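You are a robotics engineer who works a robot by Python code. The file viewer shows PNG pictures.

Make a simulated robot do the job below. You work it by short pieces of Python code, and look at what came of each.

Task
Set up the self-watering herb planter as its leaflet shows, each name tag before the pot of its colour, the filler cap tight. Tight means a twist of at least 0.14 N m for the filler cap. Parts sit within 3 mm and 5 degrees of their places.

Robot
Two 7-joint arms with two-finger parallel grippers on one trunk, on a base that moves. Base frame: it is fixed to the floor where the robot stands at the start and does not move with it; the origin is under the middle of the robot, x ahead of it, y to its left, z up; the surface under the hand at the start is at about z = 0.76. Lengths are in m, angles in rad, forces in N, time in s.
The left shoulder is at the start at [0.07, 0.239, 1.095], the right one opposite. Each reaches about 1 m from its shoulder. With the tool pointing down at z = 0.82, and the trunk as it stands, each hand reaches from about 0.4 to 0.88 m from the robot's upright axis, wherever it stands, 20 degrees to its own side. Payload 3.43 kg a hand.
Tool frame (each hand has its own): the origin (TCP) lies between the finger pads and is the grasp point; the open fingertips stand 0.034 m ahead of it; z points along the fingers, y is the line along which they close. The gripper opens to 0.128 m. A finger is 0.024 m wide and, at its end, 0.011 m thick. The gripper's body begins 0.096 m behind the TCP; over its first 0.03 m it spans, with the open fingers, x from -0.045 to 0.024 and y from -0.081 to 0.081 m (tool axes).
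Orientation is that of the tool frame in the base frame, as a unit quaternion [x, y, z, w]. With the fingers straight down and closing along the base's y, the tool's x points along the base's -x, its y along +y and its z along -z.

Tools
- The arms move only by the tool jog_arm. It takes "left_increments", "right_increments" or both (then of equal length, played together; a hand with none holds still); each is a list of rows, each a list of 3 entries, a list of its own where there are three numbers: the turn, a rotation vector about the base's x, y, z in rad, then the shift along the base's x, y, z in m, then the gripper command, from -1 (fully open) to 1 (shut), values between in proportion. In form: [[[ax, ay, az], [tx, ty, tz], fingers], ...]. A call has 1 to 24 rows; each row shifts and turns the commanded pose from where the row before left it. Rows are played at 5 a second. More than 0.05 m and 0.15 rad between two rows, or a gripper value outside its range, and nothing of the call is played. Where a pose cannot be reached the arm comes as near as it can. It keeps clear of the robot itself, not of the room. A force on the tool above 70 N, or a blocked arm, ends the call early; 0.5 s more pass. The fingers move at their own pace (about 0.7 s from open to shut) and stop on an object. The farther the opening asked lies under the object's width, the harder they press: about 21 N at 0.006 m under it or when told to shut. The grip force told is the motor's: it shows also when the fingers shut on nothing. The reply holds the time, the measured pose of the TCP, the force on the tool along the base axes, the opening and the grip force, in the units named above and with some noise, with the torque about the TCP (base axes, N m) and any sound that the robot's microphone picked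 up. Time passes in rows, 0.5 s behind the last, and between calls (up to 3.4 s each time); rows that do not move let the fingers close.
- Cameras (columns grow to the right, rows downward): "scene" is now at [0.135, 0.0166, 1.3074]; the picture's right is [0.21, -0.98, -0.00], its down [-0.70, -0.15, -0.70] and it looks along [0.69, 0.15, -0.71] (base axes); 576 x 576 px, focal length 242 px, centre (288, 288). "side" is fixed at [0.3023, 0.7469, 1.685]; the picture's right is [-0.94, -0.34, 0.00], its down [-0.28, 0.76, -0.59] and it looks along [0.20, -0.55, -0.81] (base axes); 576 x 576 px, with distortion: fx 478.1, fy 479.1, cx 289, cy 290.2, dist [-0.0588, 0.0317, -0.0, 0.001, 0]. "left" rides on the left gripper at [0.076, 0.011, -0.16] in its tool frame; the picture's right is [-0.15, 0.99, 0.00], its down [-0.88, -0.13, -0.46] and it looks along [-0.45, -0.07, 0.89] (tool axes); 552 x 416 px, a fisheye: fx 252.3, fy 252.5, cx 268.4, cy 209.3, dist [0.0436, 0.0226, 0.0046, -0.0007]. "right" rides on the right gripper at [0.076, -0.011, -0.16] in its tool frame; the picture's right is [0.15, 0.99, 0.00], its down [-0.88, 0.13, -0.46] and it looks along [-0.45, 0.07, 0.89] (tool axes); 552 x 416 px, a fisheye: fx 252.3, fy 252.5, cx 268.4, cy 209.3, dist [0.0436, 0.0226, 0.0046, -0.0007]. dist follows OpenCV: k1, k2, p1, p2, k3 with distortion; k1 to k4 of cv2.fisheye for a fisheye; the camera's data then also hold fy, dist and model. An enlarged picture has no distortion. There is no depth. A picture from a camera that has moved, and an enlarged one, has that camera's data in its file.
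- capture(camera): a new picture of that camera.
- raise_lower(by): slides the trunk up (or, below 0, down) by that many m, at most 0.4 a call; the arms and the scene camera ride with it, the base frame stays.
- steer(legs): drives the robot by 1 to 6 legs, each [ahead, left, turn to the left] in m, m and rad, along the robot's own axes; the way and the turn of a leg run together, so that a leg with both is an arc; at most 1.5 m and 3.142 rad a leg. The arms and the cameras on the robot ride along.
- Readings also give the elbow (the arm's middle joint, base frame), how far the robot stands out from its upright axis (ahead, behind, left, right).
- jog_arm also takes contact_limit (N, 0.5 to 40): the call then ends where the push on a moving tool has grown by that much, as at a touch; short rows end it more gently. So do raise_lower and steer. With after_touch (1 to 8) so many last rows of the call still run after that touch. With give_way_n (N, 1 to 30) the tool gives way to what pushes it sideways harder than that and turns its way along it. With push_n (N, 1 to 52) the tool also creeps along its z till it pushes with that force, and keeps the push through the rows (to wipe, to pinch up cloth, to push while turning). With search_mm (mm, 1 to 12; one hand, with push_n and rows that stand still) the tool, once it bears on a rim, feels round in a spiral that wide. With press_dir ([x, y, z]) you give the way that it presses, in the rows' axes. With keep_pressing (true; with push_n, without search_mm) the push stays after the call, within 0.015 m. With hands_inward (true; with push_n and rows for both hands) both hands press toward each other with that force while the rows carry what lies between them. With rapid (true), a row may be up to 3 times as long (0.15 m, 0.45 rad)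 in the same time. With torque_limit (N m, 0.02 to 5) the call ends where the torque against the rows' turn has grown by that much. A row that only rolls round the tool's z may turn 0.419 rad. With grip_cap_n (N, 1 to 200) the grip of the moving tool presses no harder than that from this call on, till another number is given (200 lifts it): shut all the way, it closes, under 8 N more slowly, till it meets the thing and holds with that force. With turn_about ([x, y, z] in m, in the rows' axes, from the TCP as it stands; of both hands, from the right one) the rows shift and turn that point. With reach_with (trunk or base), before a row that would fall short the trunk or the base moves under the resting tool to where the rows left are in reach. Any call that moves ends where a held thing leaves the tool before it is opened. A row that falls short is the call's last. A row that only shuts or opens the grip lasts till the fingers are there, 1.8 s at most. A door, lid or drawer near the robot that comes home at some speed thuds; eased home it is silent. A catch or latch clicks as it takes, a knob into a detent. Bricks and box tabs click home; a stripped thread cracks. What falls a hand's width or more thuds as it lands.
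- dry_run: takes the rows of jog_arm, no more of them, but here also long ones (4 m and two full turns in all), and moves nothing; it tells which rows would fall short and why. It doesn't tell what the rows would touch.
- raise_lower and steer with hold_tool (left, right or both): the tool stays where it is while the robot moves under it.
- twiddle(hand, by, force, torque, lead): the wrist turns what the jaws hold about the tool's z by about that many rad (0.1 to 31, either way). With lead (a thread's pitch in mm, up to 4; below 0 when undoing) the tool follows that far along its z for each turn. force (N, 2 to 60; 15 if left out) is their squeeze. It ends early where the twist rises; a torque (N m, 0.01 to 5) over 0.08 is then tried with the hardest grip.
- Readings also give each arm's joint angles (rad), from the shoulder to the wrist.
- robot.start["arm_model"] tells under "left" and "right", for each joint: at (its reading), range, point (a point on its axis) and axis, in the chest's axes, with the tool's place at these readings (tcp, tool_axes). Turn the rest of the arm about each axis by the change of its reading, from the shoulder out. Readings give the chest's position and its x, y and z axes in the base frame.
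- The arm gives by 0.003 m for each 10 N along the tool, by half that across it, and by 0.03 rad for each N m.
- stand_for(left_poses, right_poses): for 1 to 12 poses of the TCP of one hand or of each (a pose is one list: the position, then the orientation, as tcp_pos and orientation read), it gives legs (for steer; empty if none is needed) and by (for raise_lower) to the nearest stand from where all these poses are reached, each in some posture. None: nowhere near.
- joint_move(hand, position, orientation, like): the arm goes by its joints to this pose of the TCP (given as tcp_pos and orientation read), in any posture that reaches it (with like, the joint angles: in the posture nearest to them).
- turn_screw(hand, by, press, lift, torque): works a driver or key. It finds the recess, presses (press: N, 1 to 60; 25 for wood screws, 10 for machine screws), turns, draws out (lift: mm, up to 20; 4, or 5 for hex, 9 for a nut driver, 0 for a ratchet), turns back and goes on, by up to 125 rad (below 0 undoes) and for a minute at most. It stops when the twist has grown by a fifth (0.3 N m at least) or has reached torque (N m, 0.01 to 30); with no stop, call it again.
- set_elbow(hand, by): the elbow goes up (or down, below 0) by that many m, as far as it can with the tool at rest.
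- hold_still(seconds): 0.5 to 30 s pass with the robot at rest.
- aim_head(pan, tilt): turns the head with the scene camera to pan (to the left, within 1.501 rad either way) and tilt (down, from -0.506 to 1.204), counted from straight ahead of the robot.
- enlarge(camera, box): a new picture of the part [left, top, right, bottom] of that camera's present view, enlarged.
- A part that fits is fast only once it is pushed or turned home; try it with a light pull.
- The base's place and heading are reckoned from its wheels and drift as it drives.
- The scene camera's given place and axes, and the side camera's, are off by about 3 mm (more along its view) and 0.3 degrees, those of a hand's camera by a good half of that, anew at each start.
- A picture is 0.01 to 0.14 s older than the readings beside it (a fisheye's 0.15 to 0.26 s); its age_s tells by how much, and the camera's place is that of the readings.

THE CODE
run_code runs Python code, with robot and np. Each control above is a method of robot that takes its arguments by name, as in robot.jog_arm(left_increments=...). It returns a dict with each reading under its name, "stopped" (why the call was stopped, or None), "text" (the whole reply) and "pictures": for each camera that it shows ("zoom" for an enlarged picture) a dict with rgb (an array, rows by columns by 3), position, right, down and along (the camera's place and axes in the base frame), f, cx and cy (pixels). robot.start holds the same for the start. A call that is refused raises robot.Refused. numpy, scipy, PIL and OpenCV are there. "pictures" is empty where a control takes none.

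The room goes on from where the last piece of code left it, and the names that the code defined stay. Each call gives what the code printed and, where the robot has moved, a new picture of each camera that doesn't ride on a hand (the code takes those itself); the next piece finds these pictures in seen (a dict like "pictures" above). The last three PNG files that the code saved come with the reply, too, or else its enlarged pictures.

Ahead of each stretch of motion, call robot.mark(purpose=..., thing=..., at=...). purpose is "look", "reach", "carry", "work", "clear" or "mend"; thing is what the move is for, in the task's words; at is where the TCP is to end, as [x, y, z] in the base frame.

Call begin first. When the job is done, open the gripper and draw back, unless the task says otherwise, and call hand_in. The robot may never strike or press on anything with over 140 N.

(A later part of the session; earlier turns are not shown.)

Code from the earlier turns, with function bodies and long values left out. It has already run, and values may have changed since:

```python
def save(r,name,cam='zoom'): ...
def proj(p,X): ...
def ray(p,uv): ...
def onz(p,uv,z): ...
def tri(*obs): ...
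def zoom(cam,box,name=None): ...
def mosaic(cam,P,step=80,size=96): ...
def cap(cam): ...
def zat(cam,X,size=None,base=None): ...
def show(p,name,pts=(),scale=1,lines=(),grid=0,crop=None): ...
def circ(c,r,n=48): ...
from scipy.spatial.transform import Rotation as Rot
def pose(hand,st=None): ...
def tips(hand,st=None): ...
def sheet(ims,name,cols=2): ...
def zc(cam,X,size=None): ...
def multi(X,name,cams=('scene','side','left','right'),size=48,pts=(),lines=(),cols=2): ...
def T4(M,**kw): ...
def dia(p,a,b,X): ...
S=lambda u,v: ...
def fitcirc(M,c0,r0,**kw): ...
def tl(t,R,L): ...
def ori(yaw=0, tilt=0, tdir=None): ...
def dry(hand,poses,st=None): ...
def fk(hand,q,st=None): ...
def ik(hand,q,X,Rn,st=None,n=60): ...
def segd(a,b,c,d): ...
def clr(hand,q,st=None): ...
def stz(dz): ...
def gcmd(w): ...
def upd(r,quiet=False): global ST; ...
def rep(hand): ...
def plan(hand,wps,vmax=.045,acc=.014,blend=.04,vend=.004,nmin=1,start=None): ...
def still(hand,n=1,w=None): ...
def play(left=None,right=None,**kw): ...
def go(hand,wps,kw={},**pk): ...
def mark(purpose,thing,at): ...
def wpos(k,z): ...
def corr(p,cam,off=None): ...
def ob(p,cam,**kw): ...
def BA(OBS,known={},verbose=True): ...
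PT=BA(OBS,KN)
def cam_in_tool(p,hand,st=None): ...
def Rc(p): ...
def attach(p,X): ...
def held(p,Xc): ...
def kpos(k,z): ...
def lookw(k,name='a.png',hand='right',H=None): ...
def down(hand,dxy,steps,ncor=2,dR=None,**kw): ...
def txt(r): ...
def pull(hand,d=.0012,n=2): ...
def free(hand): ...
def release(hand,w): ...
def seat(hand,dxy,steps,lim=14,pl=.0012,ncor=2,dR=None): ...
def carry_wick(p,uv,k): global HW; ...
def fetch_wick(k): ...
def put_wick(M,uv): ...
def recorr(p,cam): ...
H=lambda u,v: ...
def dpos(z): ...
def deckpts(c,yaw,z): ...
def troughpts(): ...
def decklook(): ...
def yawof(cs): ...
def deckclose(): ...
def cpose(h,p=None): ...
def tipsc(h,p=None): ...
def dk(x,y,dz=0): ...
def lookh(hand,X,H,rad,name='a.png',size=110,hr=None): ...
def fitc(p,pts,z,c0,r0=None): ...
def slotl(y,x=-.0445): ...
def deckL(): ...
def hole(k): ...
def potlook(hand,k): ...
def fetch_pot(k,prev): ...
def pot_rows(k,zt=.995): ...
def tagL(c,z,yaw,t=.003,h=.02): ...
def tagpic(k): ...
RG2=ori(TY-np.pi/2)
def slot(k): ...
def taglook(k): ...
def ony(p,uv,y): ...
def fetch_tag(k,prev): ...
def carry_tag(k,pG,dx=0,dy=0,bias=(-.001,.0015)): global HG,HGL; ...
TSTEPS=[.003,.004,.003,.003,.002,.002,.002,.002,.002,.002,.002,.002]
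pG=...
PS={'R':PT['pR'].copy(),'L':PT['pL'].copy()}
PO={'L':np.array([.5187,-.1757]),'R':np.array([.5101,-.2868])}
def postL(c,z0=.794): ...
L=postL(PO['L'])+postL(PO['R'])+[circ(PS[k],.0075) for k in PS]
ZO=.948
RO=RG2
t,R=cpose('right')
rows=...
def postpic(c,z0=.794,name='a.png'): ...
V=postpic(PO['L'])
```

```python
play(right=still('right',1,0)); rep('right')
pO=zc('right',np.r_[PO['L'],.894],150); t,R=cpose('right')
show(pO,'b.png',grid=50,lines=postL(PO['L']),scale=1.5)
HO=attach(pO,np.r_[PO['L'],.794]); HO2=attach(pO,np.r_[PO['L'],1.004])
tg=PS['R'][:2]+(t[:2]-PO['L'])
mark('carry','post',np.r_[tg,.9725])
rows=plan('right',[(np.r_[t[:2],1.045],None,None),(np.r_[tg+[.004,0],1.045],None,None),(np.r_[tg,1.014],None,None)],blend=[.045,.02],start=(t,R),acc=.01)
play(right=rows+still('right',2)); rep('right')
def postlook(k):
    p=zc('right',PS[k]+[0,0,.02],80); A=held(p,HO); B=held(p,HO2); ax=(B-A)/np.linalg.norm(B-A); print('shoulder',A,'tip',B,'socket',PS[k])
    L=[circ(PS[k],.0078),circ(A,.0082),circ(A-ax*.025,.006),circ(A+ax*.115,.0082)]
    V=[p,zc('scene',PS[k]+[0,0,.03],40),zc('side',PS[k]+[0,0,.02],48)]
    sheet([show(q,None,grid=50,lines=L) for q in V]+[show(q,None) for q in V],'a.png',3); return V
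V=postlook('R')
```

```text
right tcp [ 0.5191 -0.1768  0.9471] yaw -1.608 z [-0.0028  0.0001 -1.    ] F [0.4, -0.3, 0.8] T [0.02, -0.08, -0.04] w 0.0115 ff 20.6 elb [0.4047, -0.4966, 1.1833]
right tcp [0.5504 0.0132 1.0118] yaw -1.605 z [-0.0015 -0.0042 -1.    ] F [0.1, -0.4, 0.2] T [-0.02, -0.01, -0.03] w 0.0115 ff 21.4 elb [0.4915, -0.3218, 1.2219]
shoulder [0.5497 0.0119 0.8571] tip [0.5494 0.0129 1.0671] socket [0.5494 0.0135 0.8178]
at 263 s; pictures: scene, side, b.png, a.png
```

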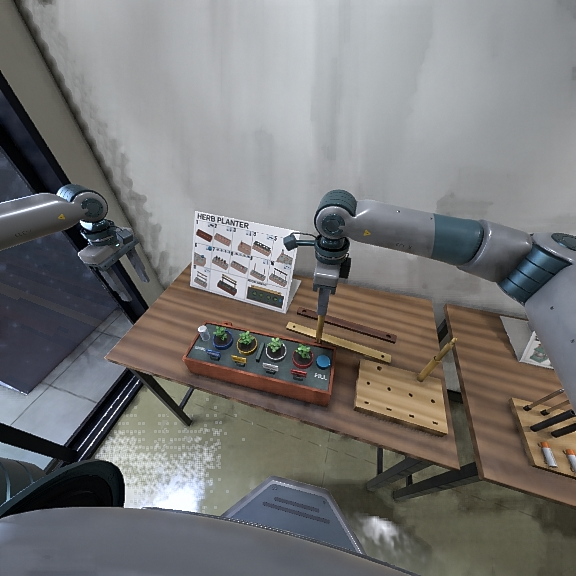

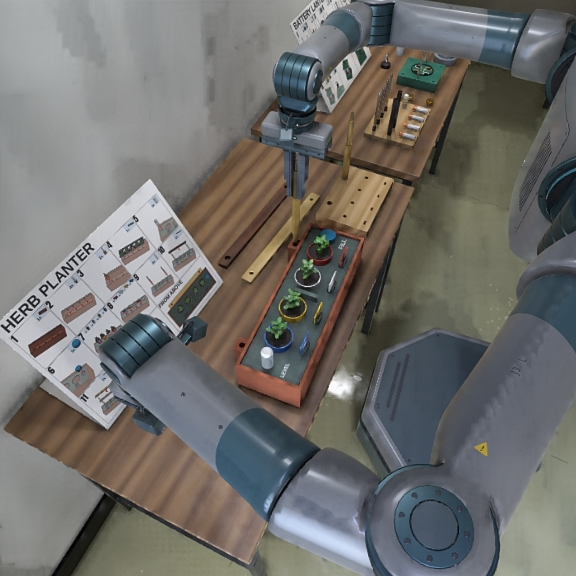

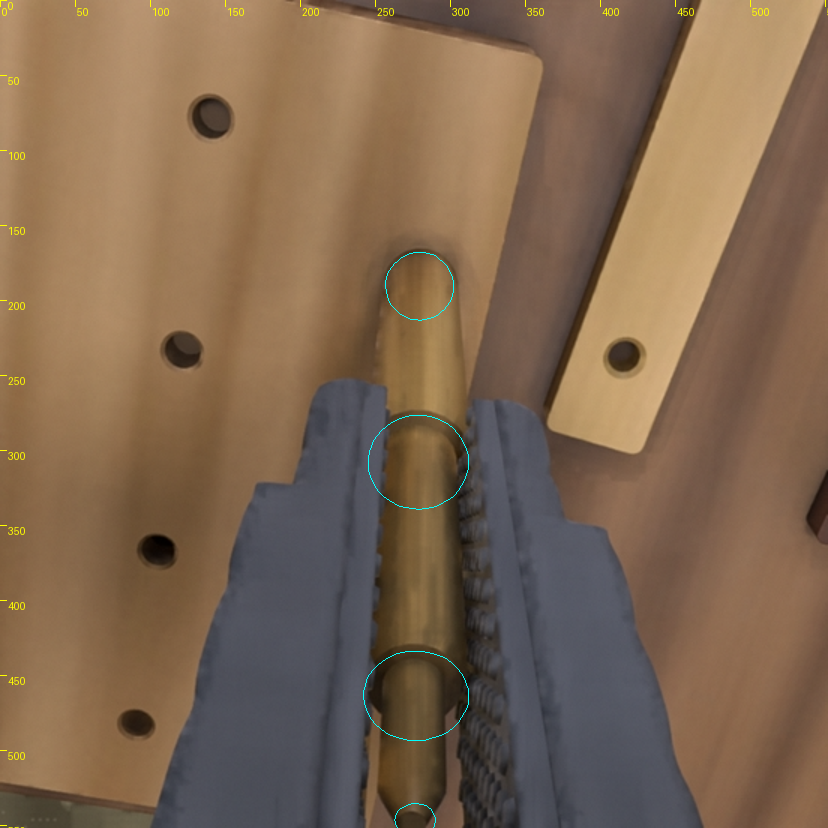

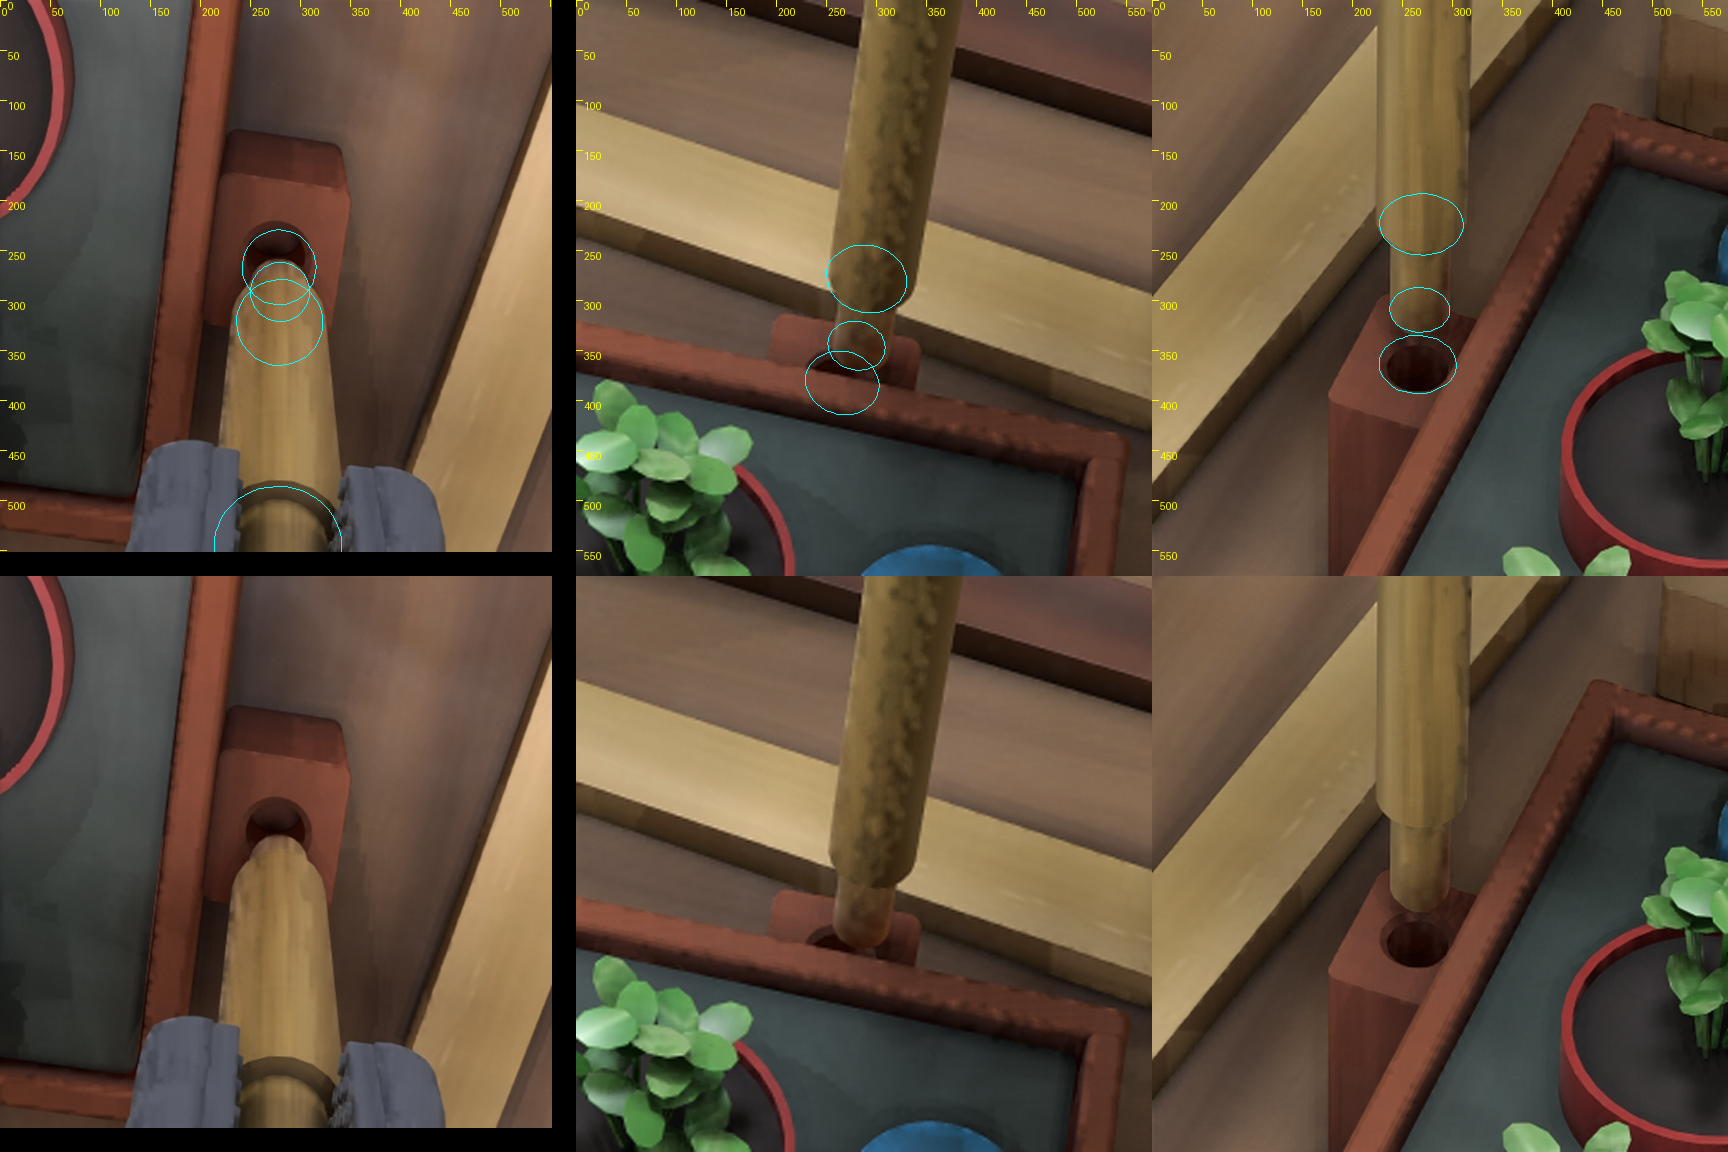

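```python
V=postlook('R'); rep('right'); print(cpose('right'))
```

```text
shoulder [0.5497 0.0119 0.8571] tip [0.5494 0.0129 1.0671] socket [0.5494 0.0135 0.8178]
right tcp [0.5504 0.0132 1.0118] yaw -1.605 z [-0.0015 -0.0042 -1.    ] F [0.1, -0.4, 0.2] T [-0.02, -0.01, -0.03] w 0.0115 ff 21.4 elb [0.4915, -0.3218, 1.2219]
(array([0.5488, 0.0145, 1.0116]), array([[ 0.0322,  0.9995, -0.0002],
       [ 0.9995, -0.0322, -0.0048],
       [-0.0048, -0.0001, -1.    ]]))
at 263 s; pictures: a.png
```

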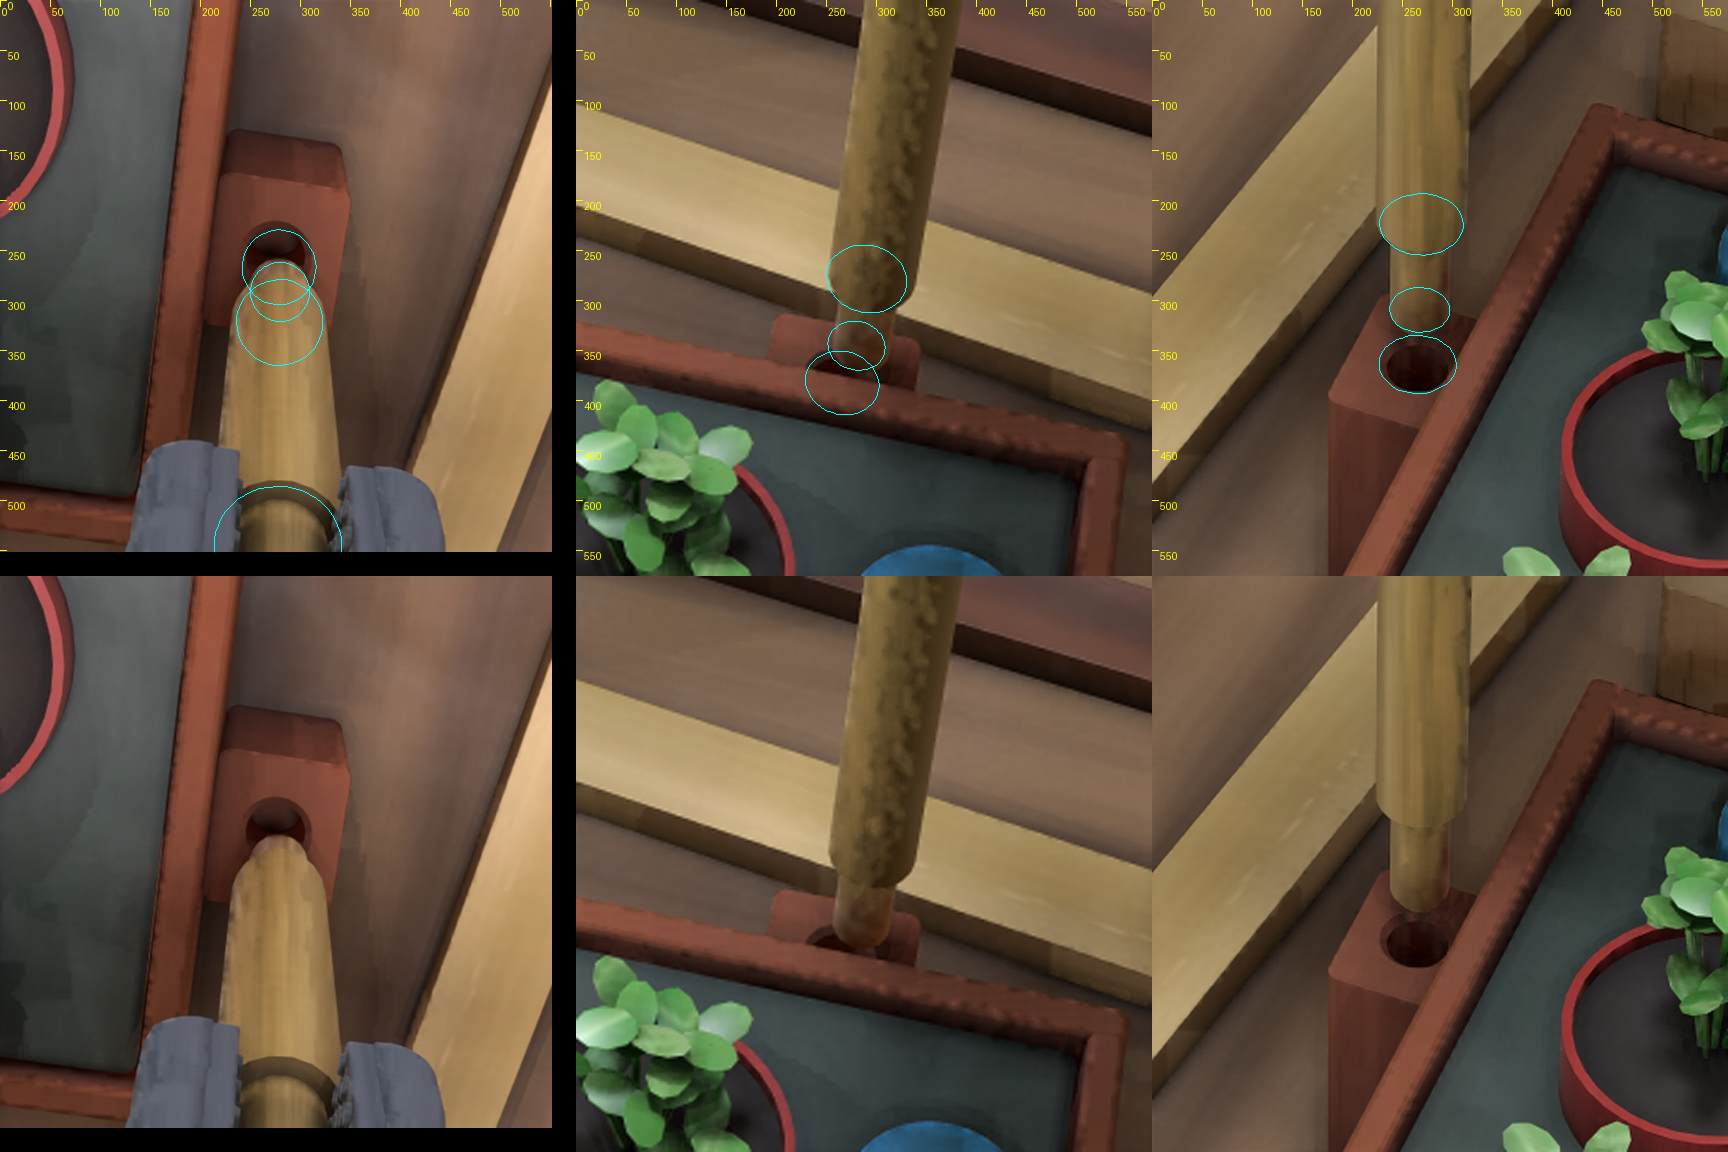

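```python
mark('carry','first post into the right back socket',[0.5502,0.0162,0.972])
r=seat('right',(-.0003,.003),[.004,.004,.005,.005,.005,.005,.004,.003,.003,.002,.002,.002,.001],lim=14)
V=postlook('R')
```

```text
right tcp [0.549  0.0161 0.9732] yaw -1.605 z [-0.0015 -0.0042 -1.    ] F [-1.8, -0.7, 11.4] T [0.0, 0.12, 0.03] w 0.0115 ff 20.3 elb [0.486, -0.3187, 1.1933]
heard: snap
shoulder [0.5485 0.0159 0.819 ] tip [0.5481 0.0163 1.0291] socket [0.5494 0.0135 0.8178]
at 265 s; pictures: scene, side, a.png
```

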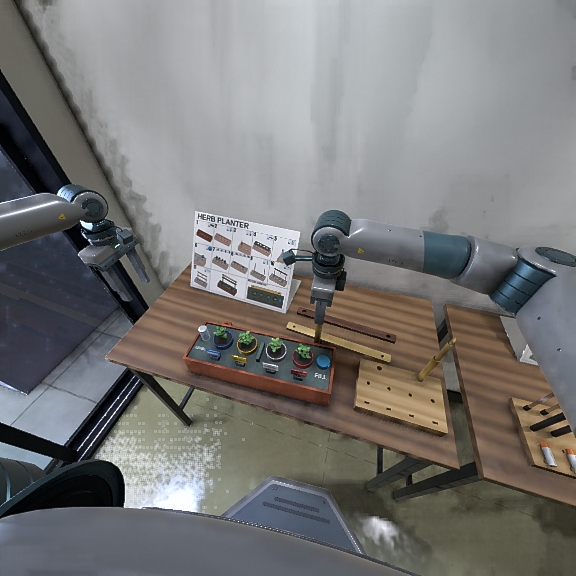

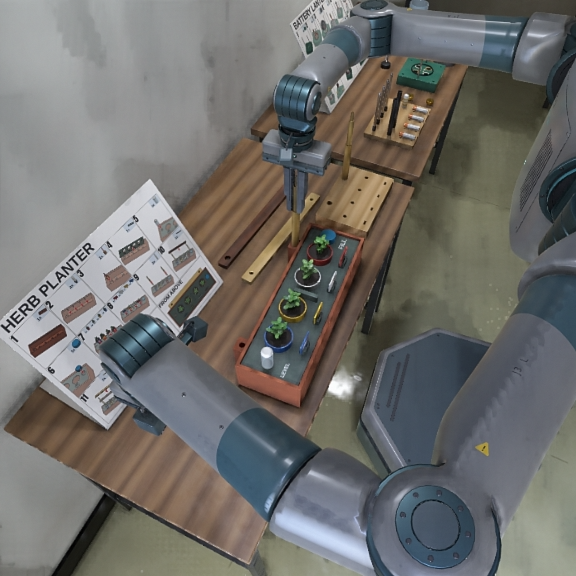

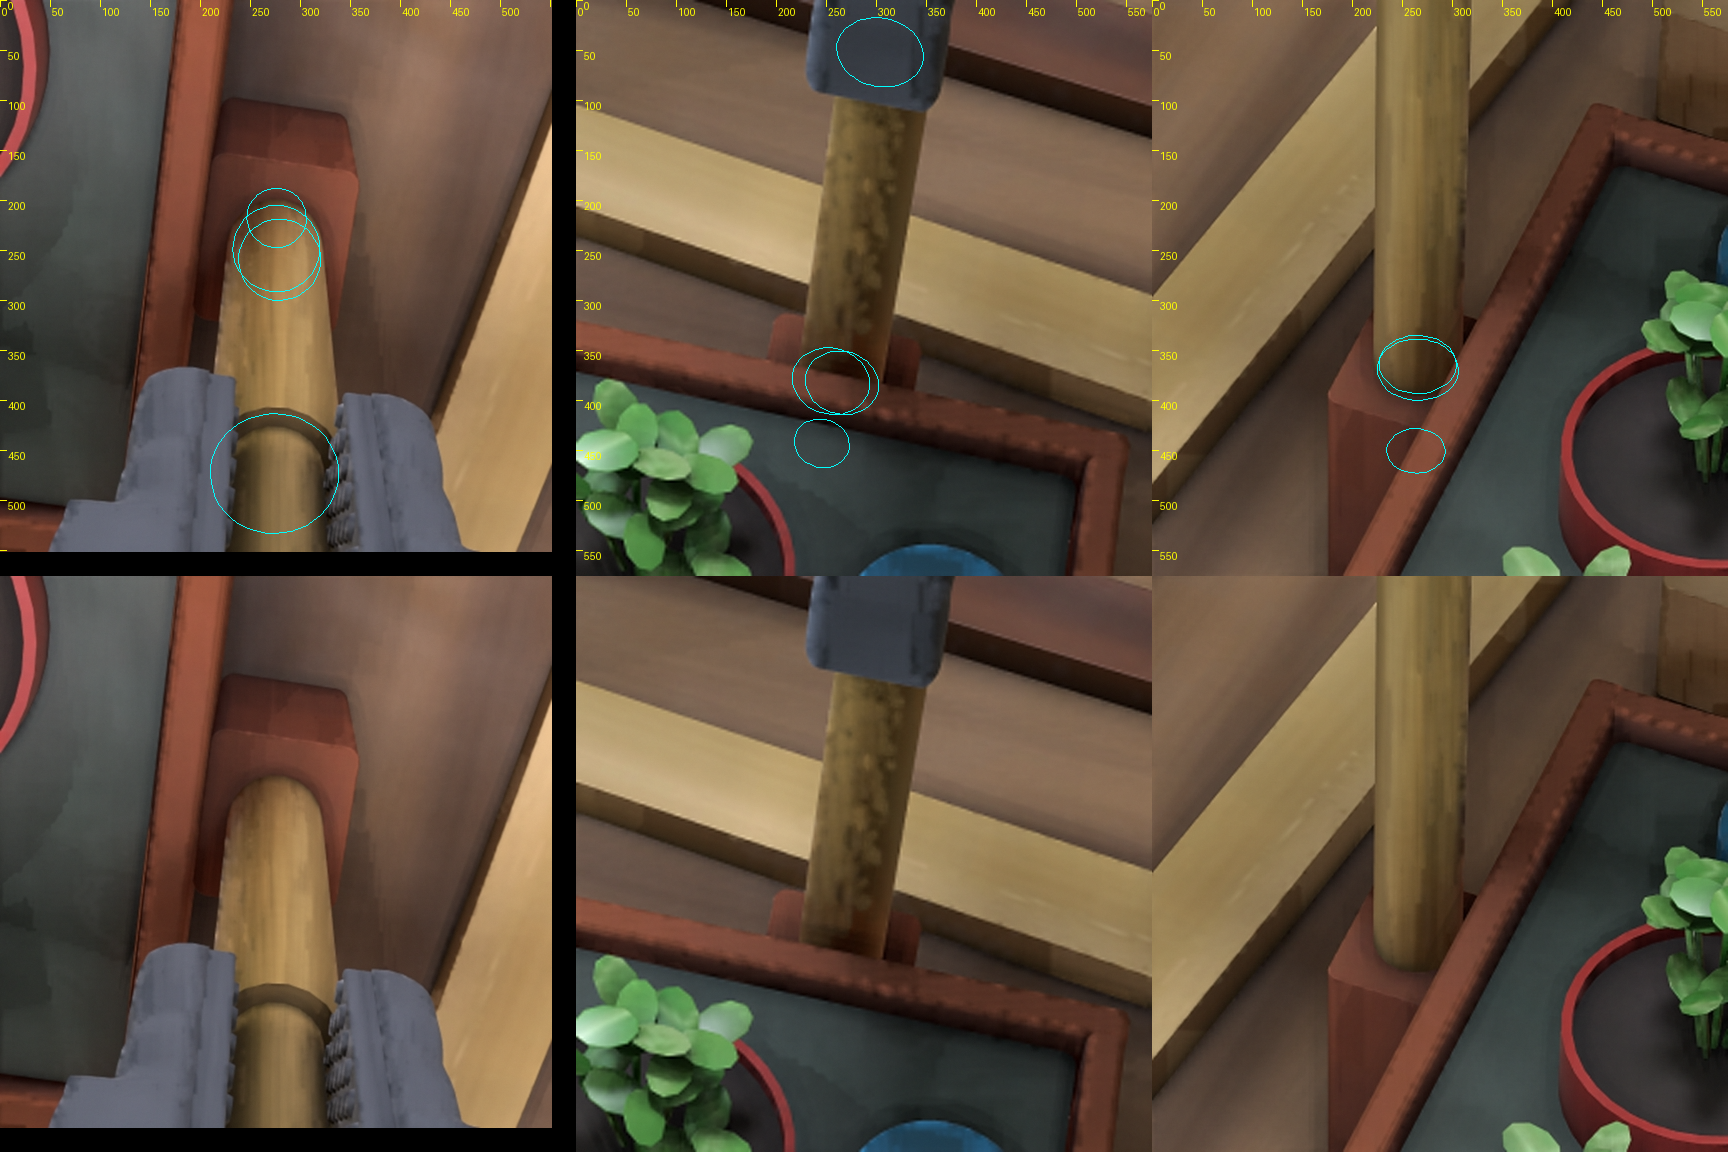

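```python
mark('work','light pull on the first post',[0.549,0.016,0.975])
r=pull('right',.0054,3)
```

```text
right tcp [0.549  0.0161 0.9732] yaw -1.605 z [-0.0015 -0.0042 -1.    ] F [-1.8, -0.7, 0.7] T [0.06, -0.04, 0.0] w 0.0115 ff 21.4 elb [0.4909, -0.3181, 1.1972]
left_mean force: [-0.02, -0.08, -0.07] | right_mean force: [-1.76, 0.13, 0.56]
at 266 s; pictures: scene, side
```

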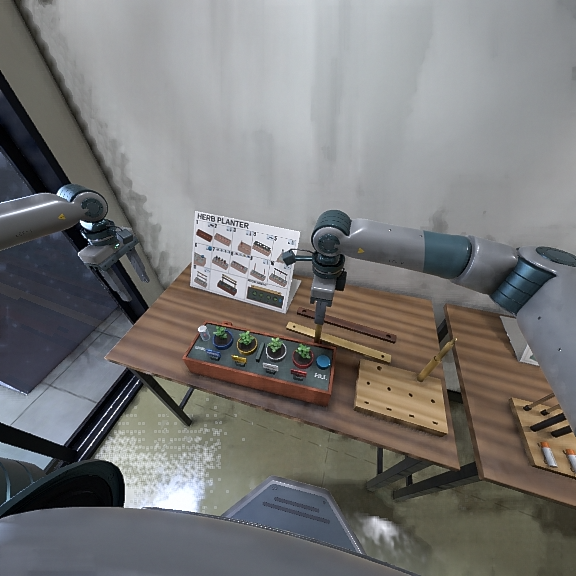

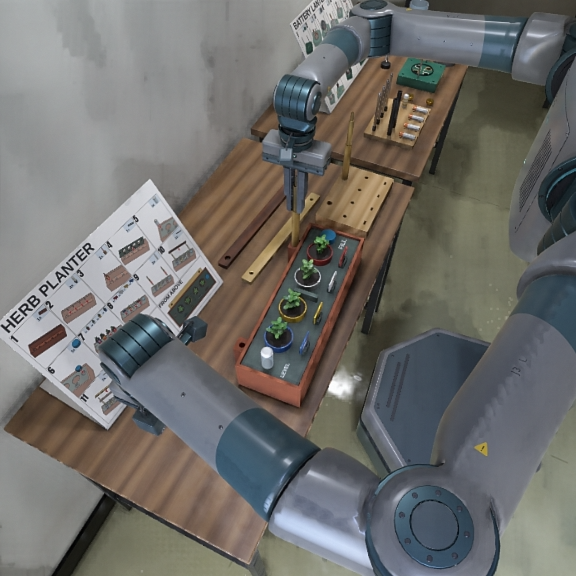

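```python
r=pull('right',.0016,1)
```

```text
right tcp [0.549  0.016  0.9732] yaw -1.605 z [-0.0015 -0.0042 -1.    ] F [-1.6, 0.5, -5.3] T [0.11, 0.02, 0.0] w 0.0115 ff 20.8 elb [0.4909, -0.3181, 1.1972]
left_mean force: [0.2, 0.52, 0.56] | right_mean force: [-1.57, 0.09, -3.74]
at 267 s; pictures: scene, side
```

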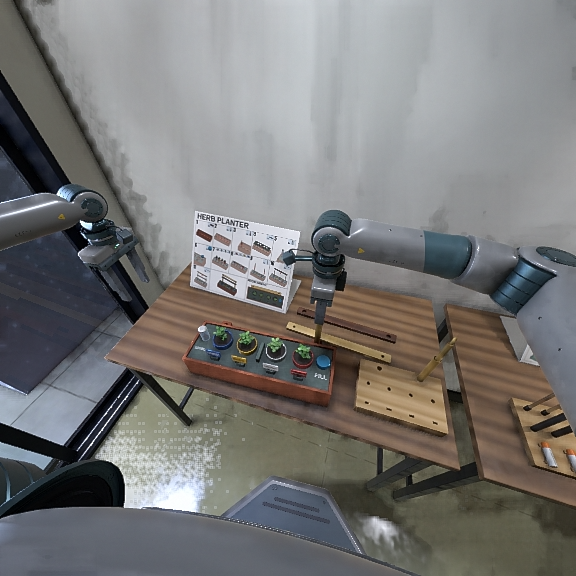

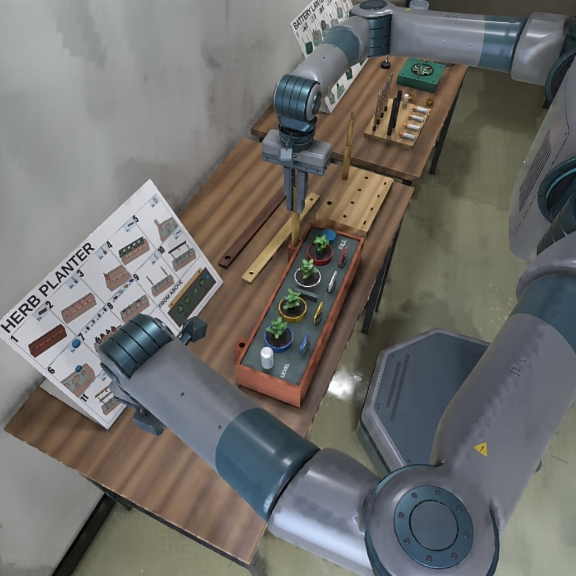

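```python
c=PO['R']
L=postL(c); V=[zc('side',np.r_[c,.9],90),zc('scene',np.r_[c,.89],90)]
sheet([show(q,None,grid=50,lines=L) for q in V],'a.png',2)
for tl in (.22,.26,.3,.35):
    RT_=Rot.from_rotvec([tl,0,0]).as_matrix()@RG2
    print(tl,dry('right',[([.54,-.10,.973],RG2),([.512,-.22,.955],RT_),([c[0],c[1],.948],RT_),([c[0],c[1],1.0],RT_),([.60,-.1,1.04],RT_),([.62,.02,1.04],RT_),([.61,.2,1.04],RT_),([.56,.3147,1.015],RT_),([.56,.3147,.968],RT_),([.56,.25,1.0],RT_)])[:700])
```

```text
0.22 every row is in reach
0.26 every row is in reach
0.3 every row is in reach
0.35 every row is in reach
at 267 s; pictures: scene, side, a.png
```

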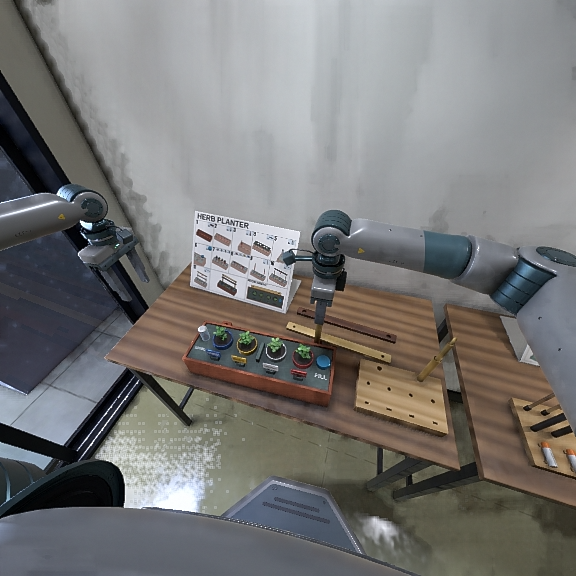

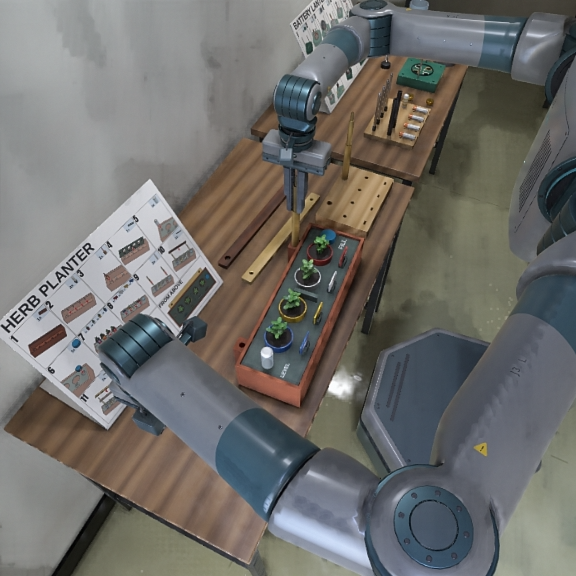

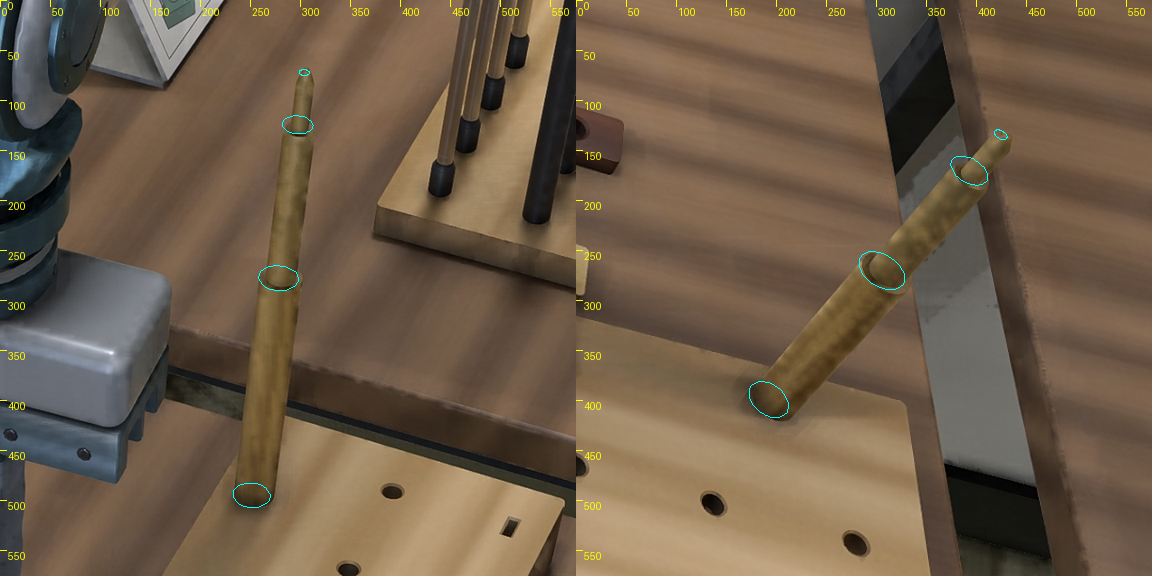

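```python
mark('clear','first post',[0.547,-0.04,0.973])
release('right',.048)
RT2=Rot.from_rotvec([.26,0,0]).as_matrix()@RG2
RTh=Rot.from_rotvec([.03,0,0]).as_matrix()@RG2
st=cpose('right'); print(st[0])
mark('reach','second post',[c[0],c[1],.95])
rows=plan('right',[([.547,-.045,.973],RTh,None),([.512,-.21,.953],RT2,None),([c[0],c[1],.950],RT2,None)],blend=.05)
r=play(right=rows+still('right',1)); rep('right'); txt(r); print(cpose('right')[0])
V=postpic(c)
```

```text
[0.5481 0.0175 0.9748]
right tcp [ 0.511  -0.2858  0.9505] yaw -1.604 z [ 0.0003  0.2621 -0.965 ] F [0.2, 1.0, 0.6] T [-0.01, -0.01, -0.01] w 0.0479 ff 0.1 elb [0.2847, -0.6035, 1.1862]

[ 0.5094 -0.287   0.9522]
at 271 s; pictures: scene, side, a.png
```

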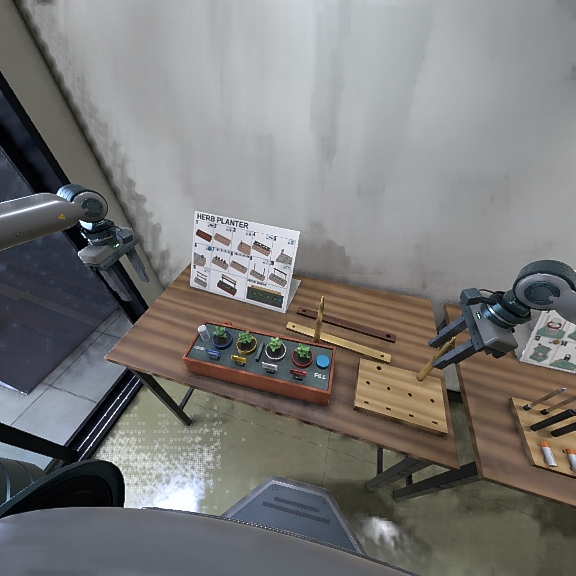

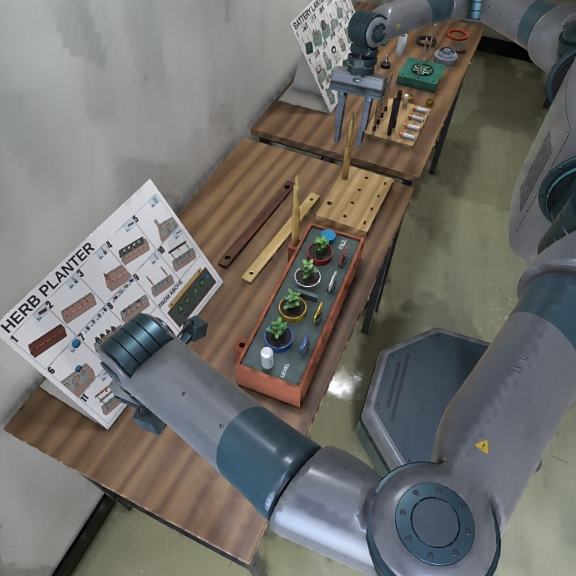

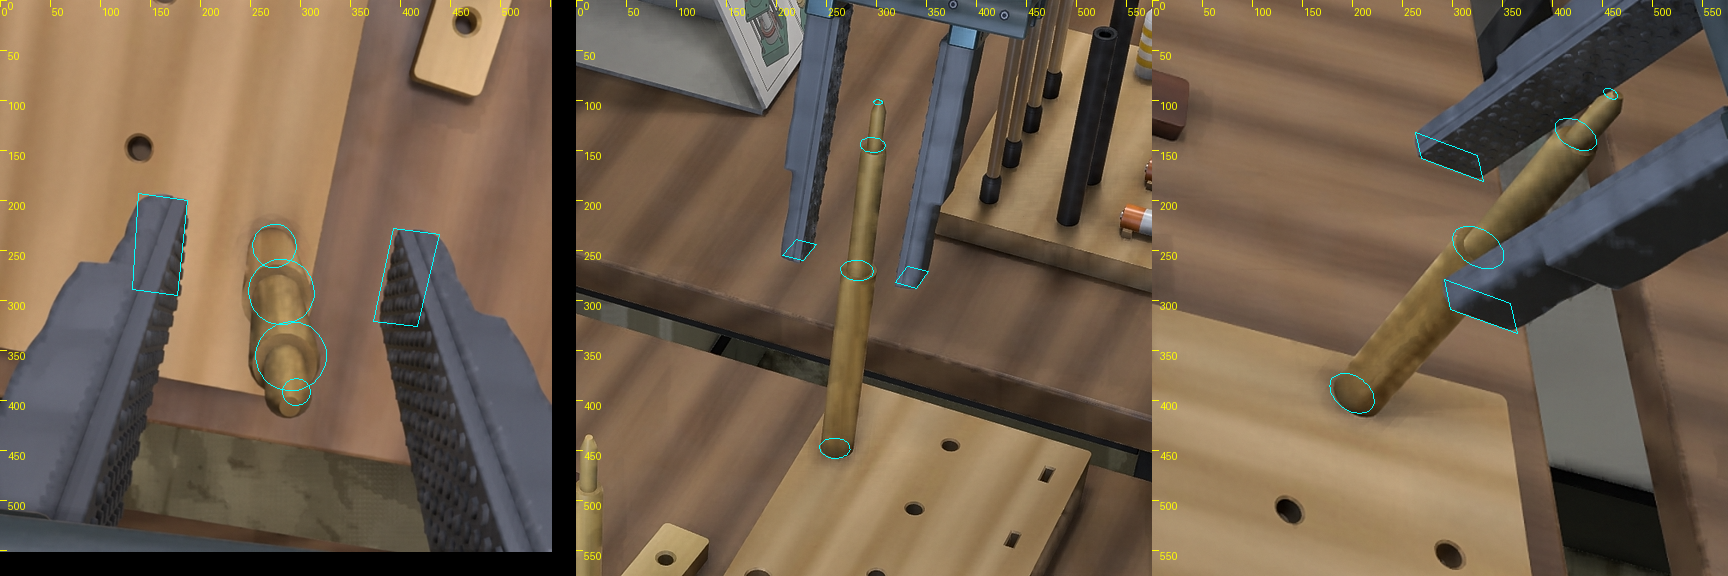

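```python
r=play(right=still('right',1,0)); rep('right'); txt(r)
V=postpic(c)
p=V[0]; print(cpose('right')[0])
sheet([show(V[0],None,grid=50,scale=1.5,lines=postL(c)),show(V[0],None,grid=50,scale=1.5)],'b.png',2)
```

```text
right tcp [ 0.5113 -0.2853  0.9508] yaw -1.604 z [ 0.0002  0.2594 -0.9658] F [0.8, -0.4, -0.9] T [-0.03, -0.04, 0.01] w 0.0119 ff 21.3 elb [0.2863, -0.6061, 1.186]
left_mean force: [0.14, 0.26, -0.23] | right_mean force: [0.05, -0.14, -0.01]
[ 0.5097 -0.285   0.9523]
at 272 s; pictures: scene, side, a.png, b.png
```

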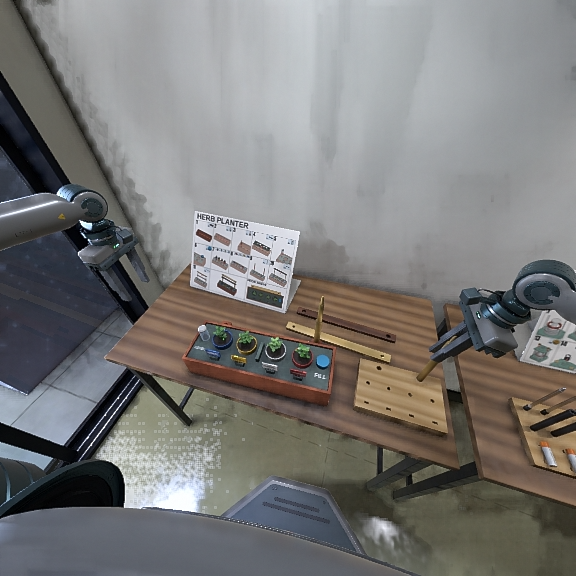

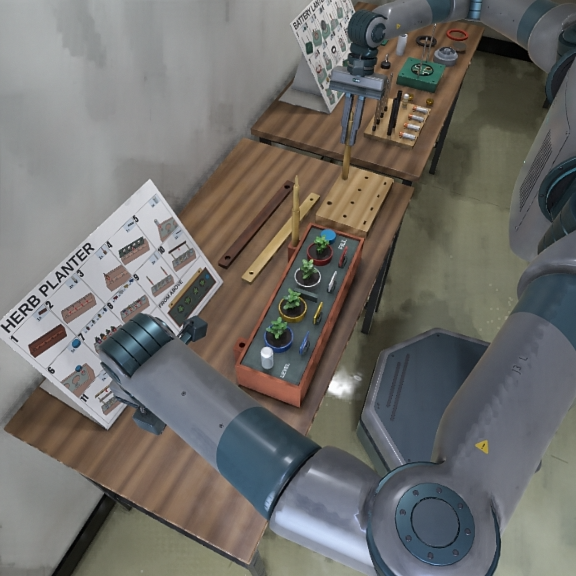

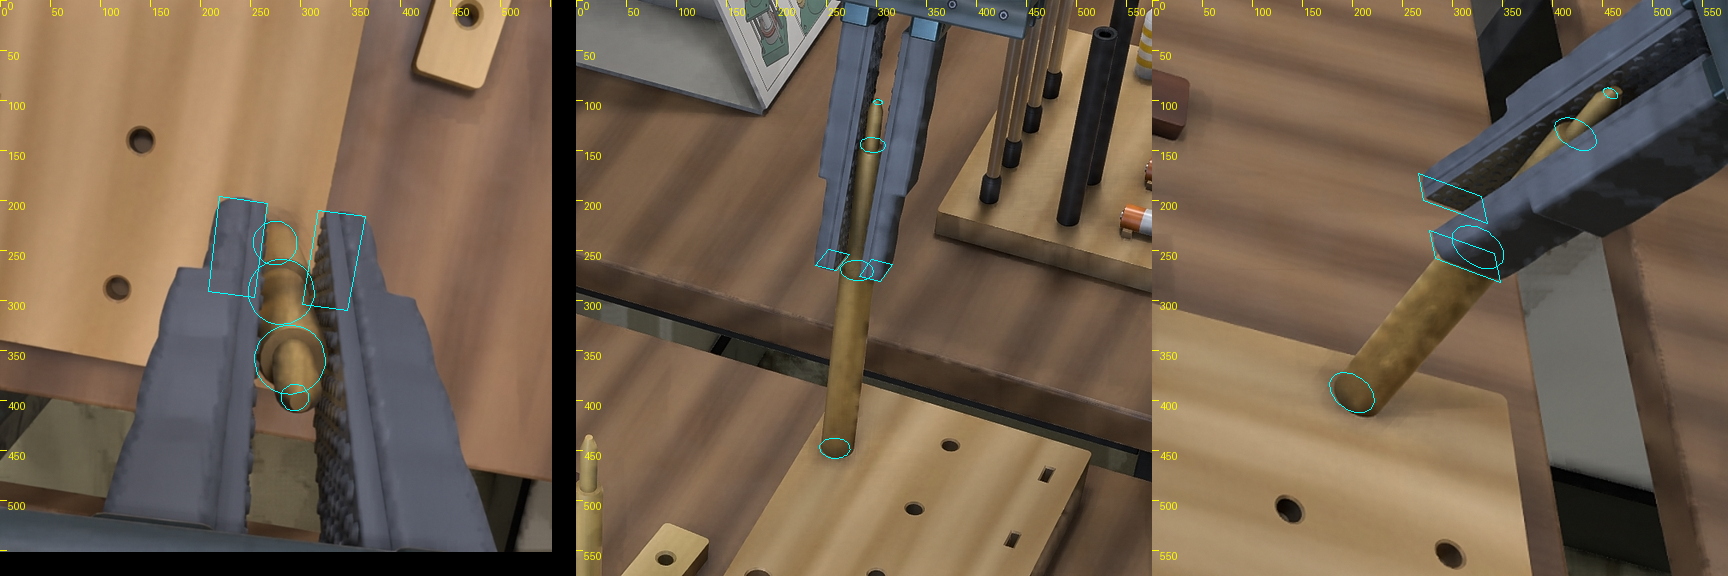

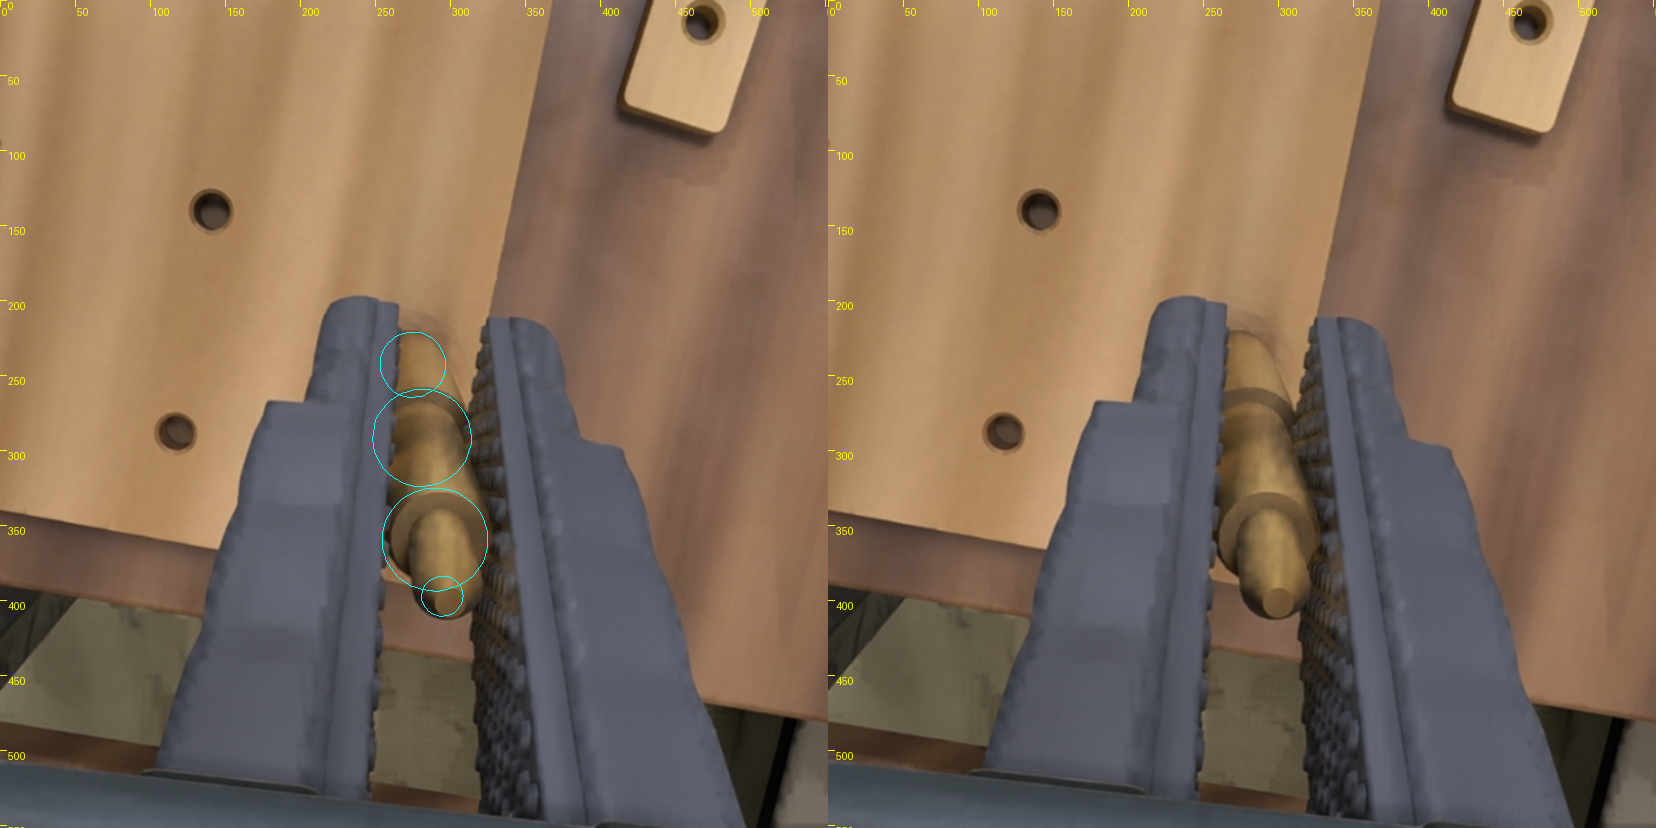

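```python
p=zc('right',np.r_[c,.85],150)
c2=np.array([.5098,-.2872])
HO=attach(p,np.r_[c2,.794]); HO2=attach(p,np.r_[c2,1.004])
t0,R0_=cpose('right'); off=t0-np.r_[c2,.794]; print(off)
T=PS['L']+off+[0,0,.040]
mark('carry','second post into the left back socket',list(T-[0,0,.04]))
wp=[(t0+[0,0,.058],None,None),([.60,-.13,1.04],None,None),([.612,.03,1.04],None,None),([.595,.22,1.04],None,None),([T[0],T[1],1.035],None,None),(T,None,None)]
rows=plan('right',wp,blend=[.016,.06,.06,.06,.012,.01],start=(t0,R0_))
print(len(rows))
r=play(right=rows+still('right',2)); rep('right'); txt(r); print(cpose('right')[0],T)
V=postlook('L')
```

```text
[-0.0001  0.0022  0.1583]
19
right tcp [0.5603 0.317  1.0149] yaw -1.604 z [ 0.0002  0.2594 -0.9658] F [-0.2, -0.1, -0.1] T [0.03, -0.04, 0.04] w 0.0119 ff 20.7 elb [0.4616, -0.0719, 1.2223]
left_mean force: [0.1, -0.08, -0.48] | right_mean force: [-0.12, -0.04, -0.26]
[0.5578 0.3148 1.0162] [0.5598 0.3168 1.0172]
shoulder [0.5577 0.3125 0.8579] tip [0.5579 0.3127 1.0679] socket [0.5599 0.3147 0.8189]
at 277 s; pictures: scene, side, a.png
```

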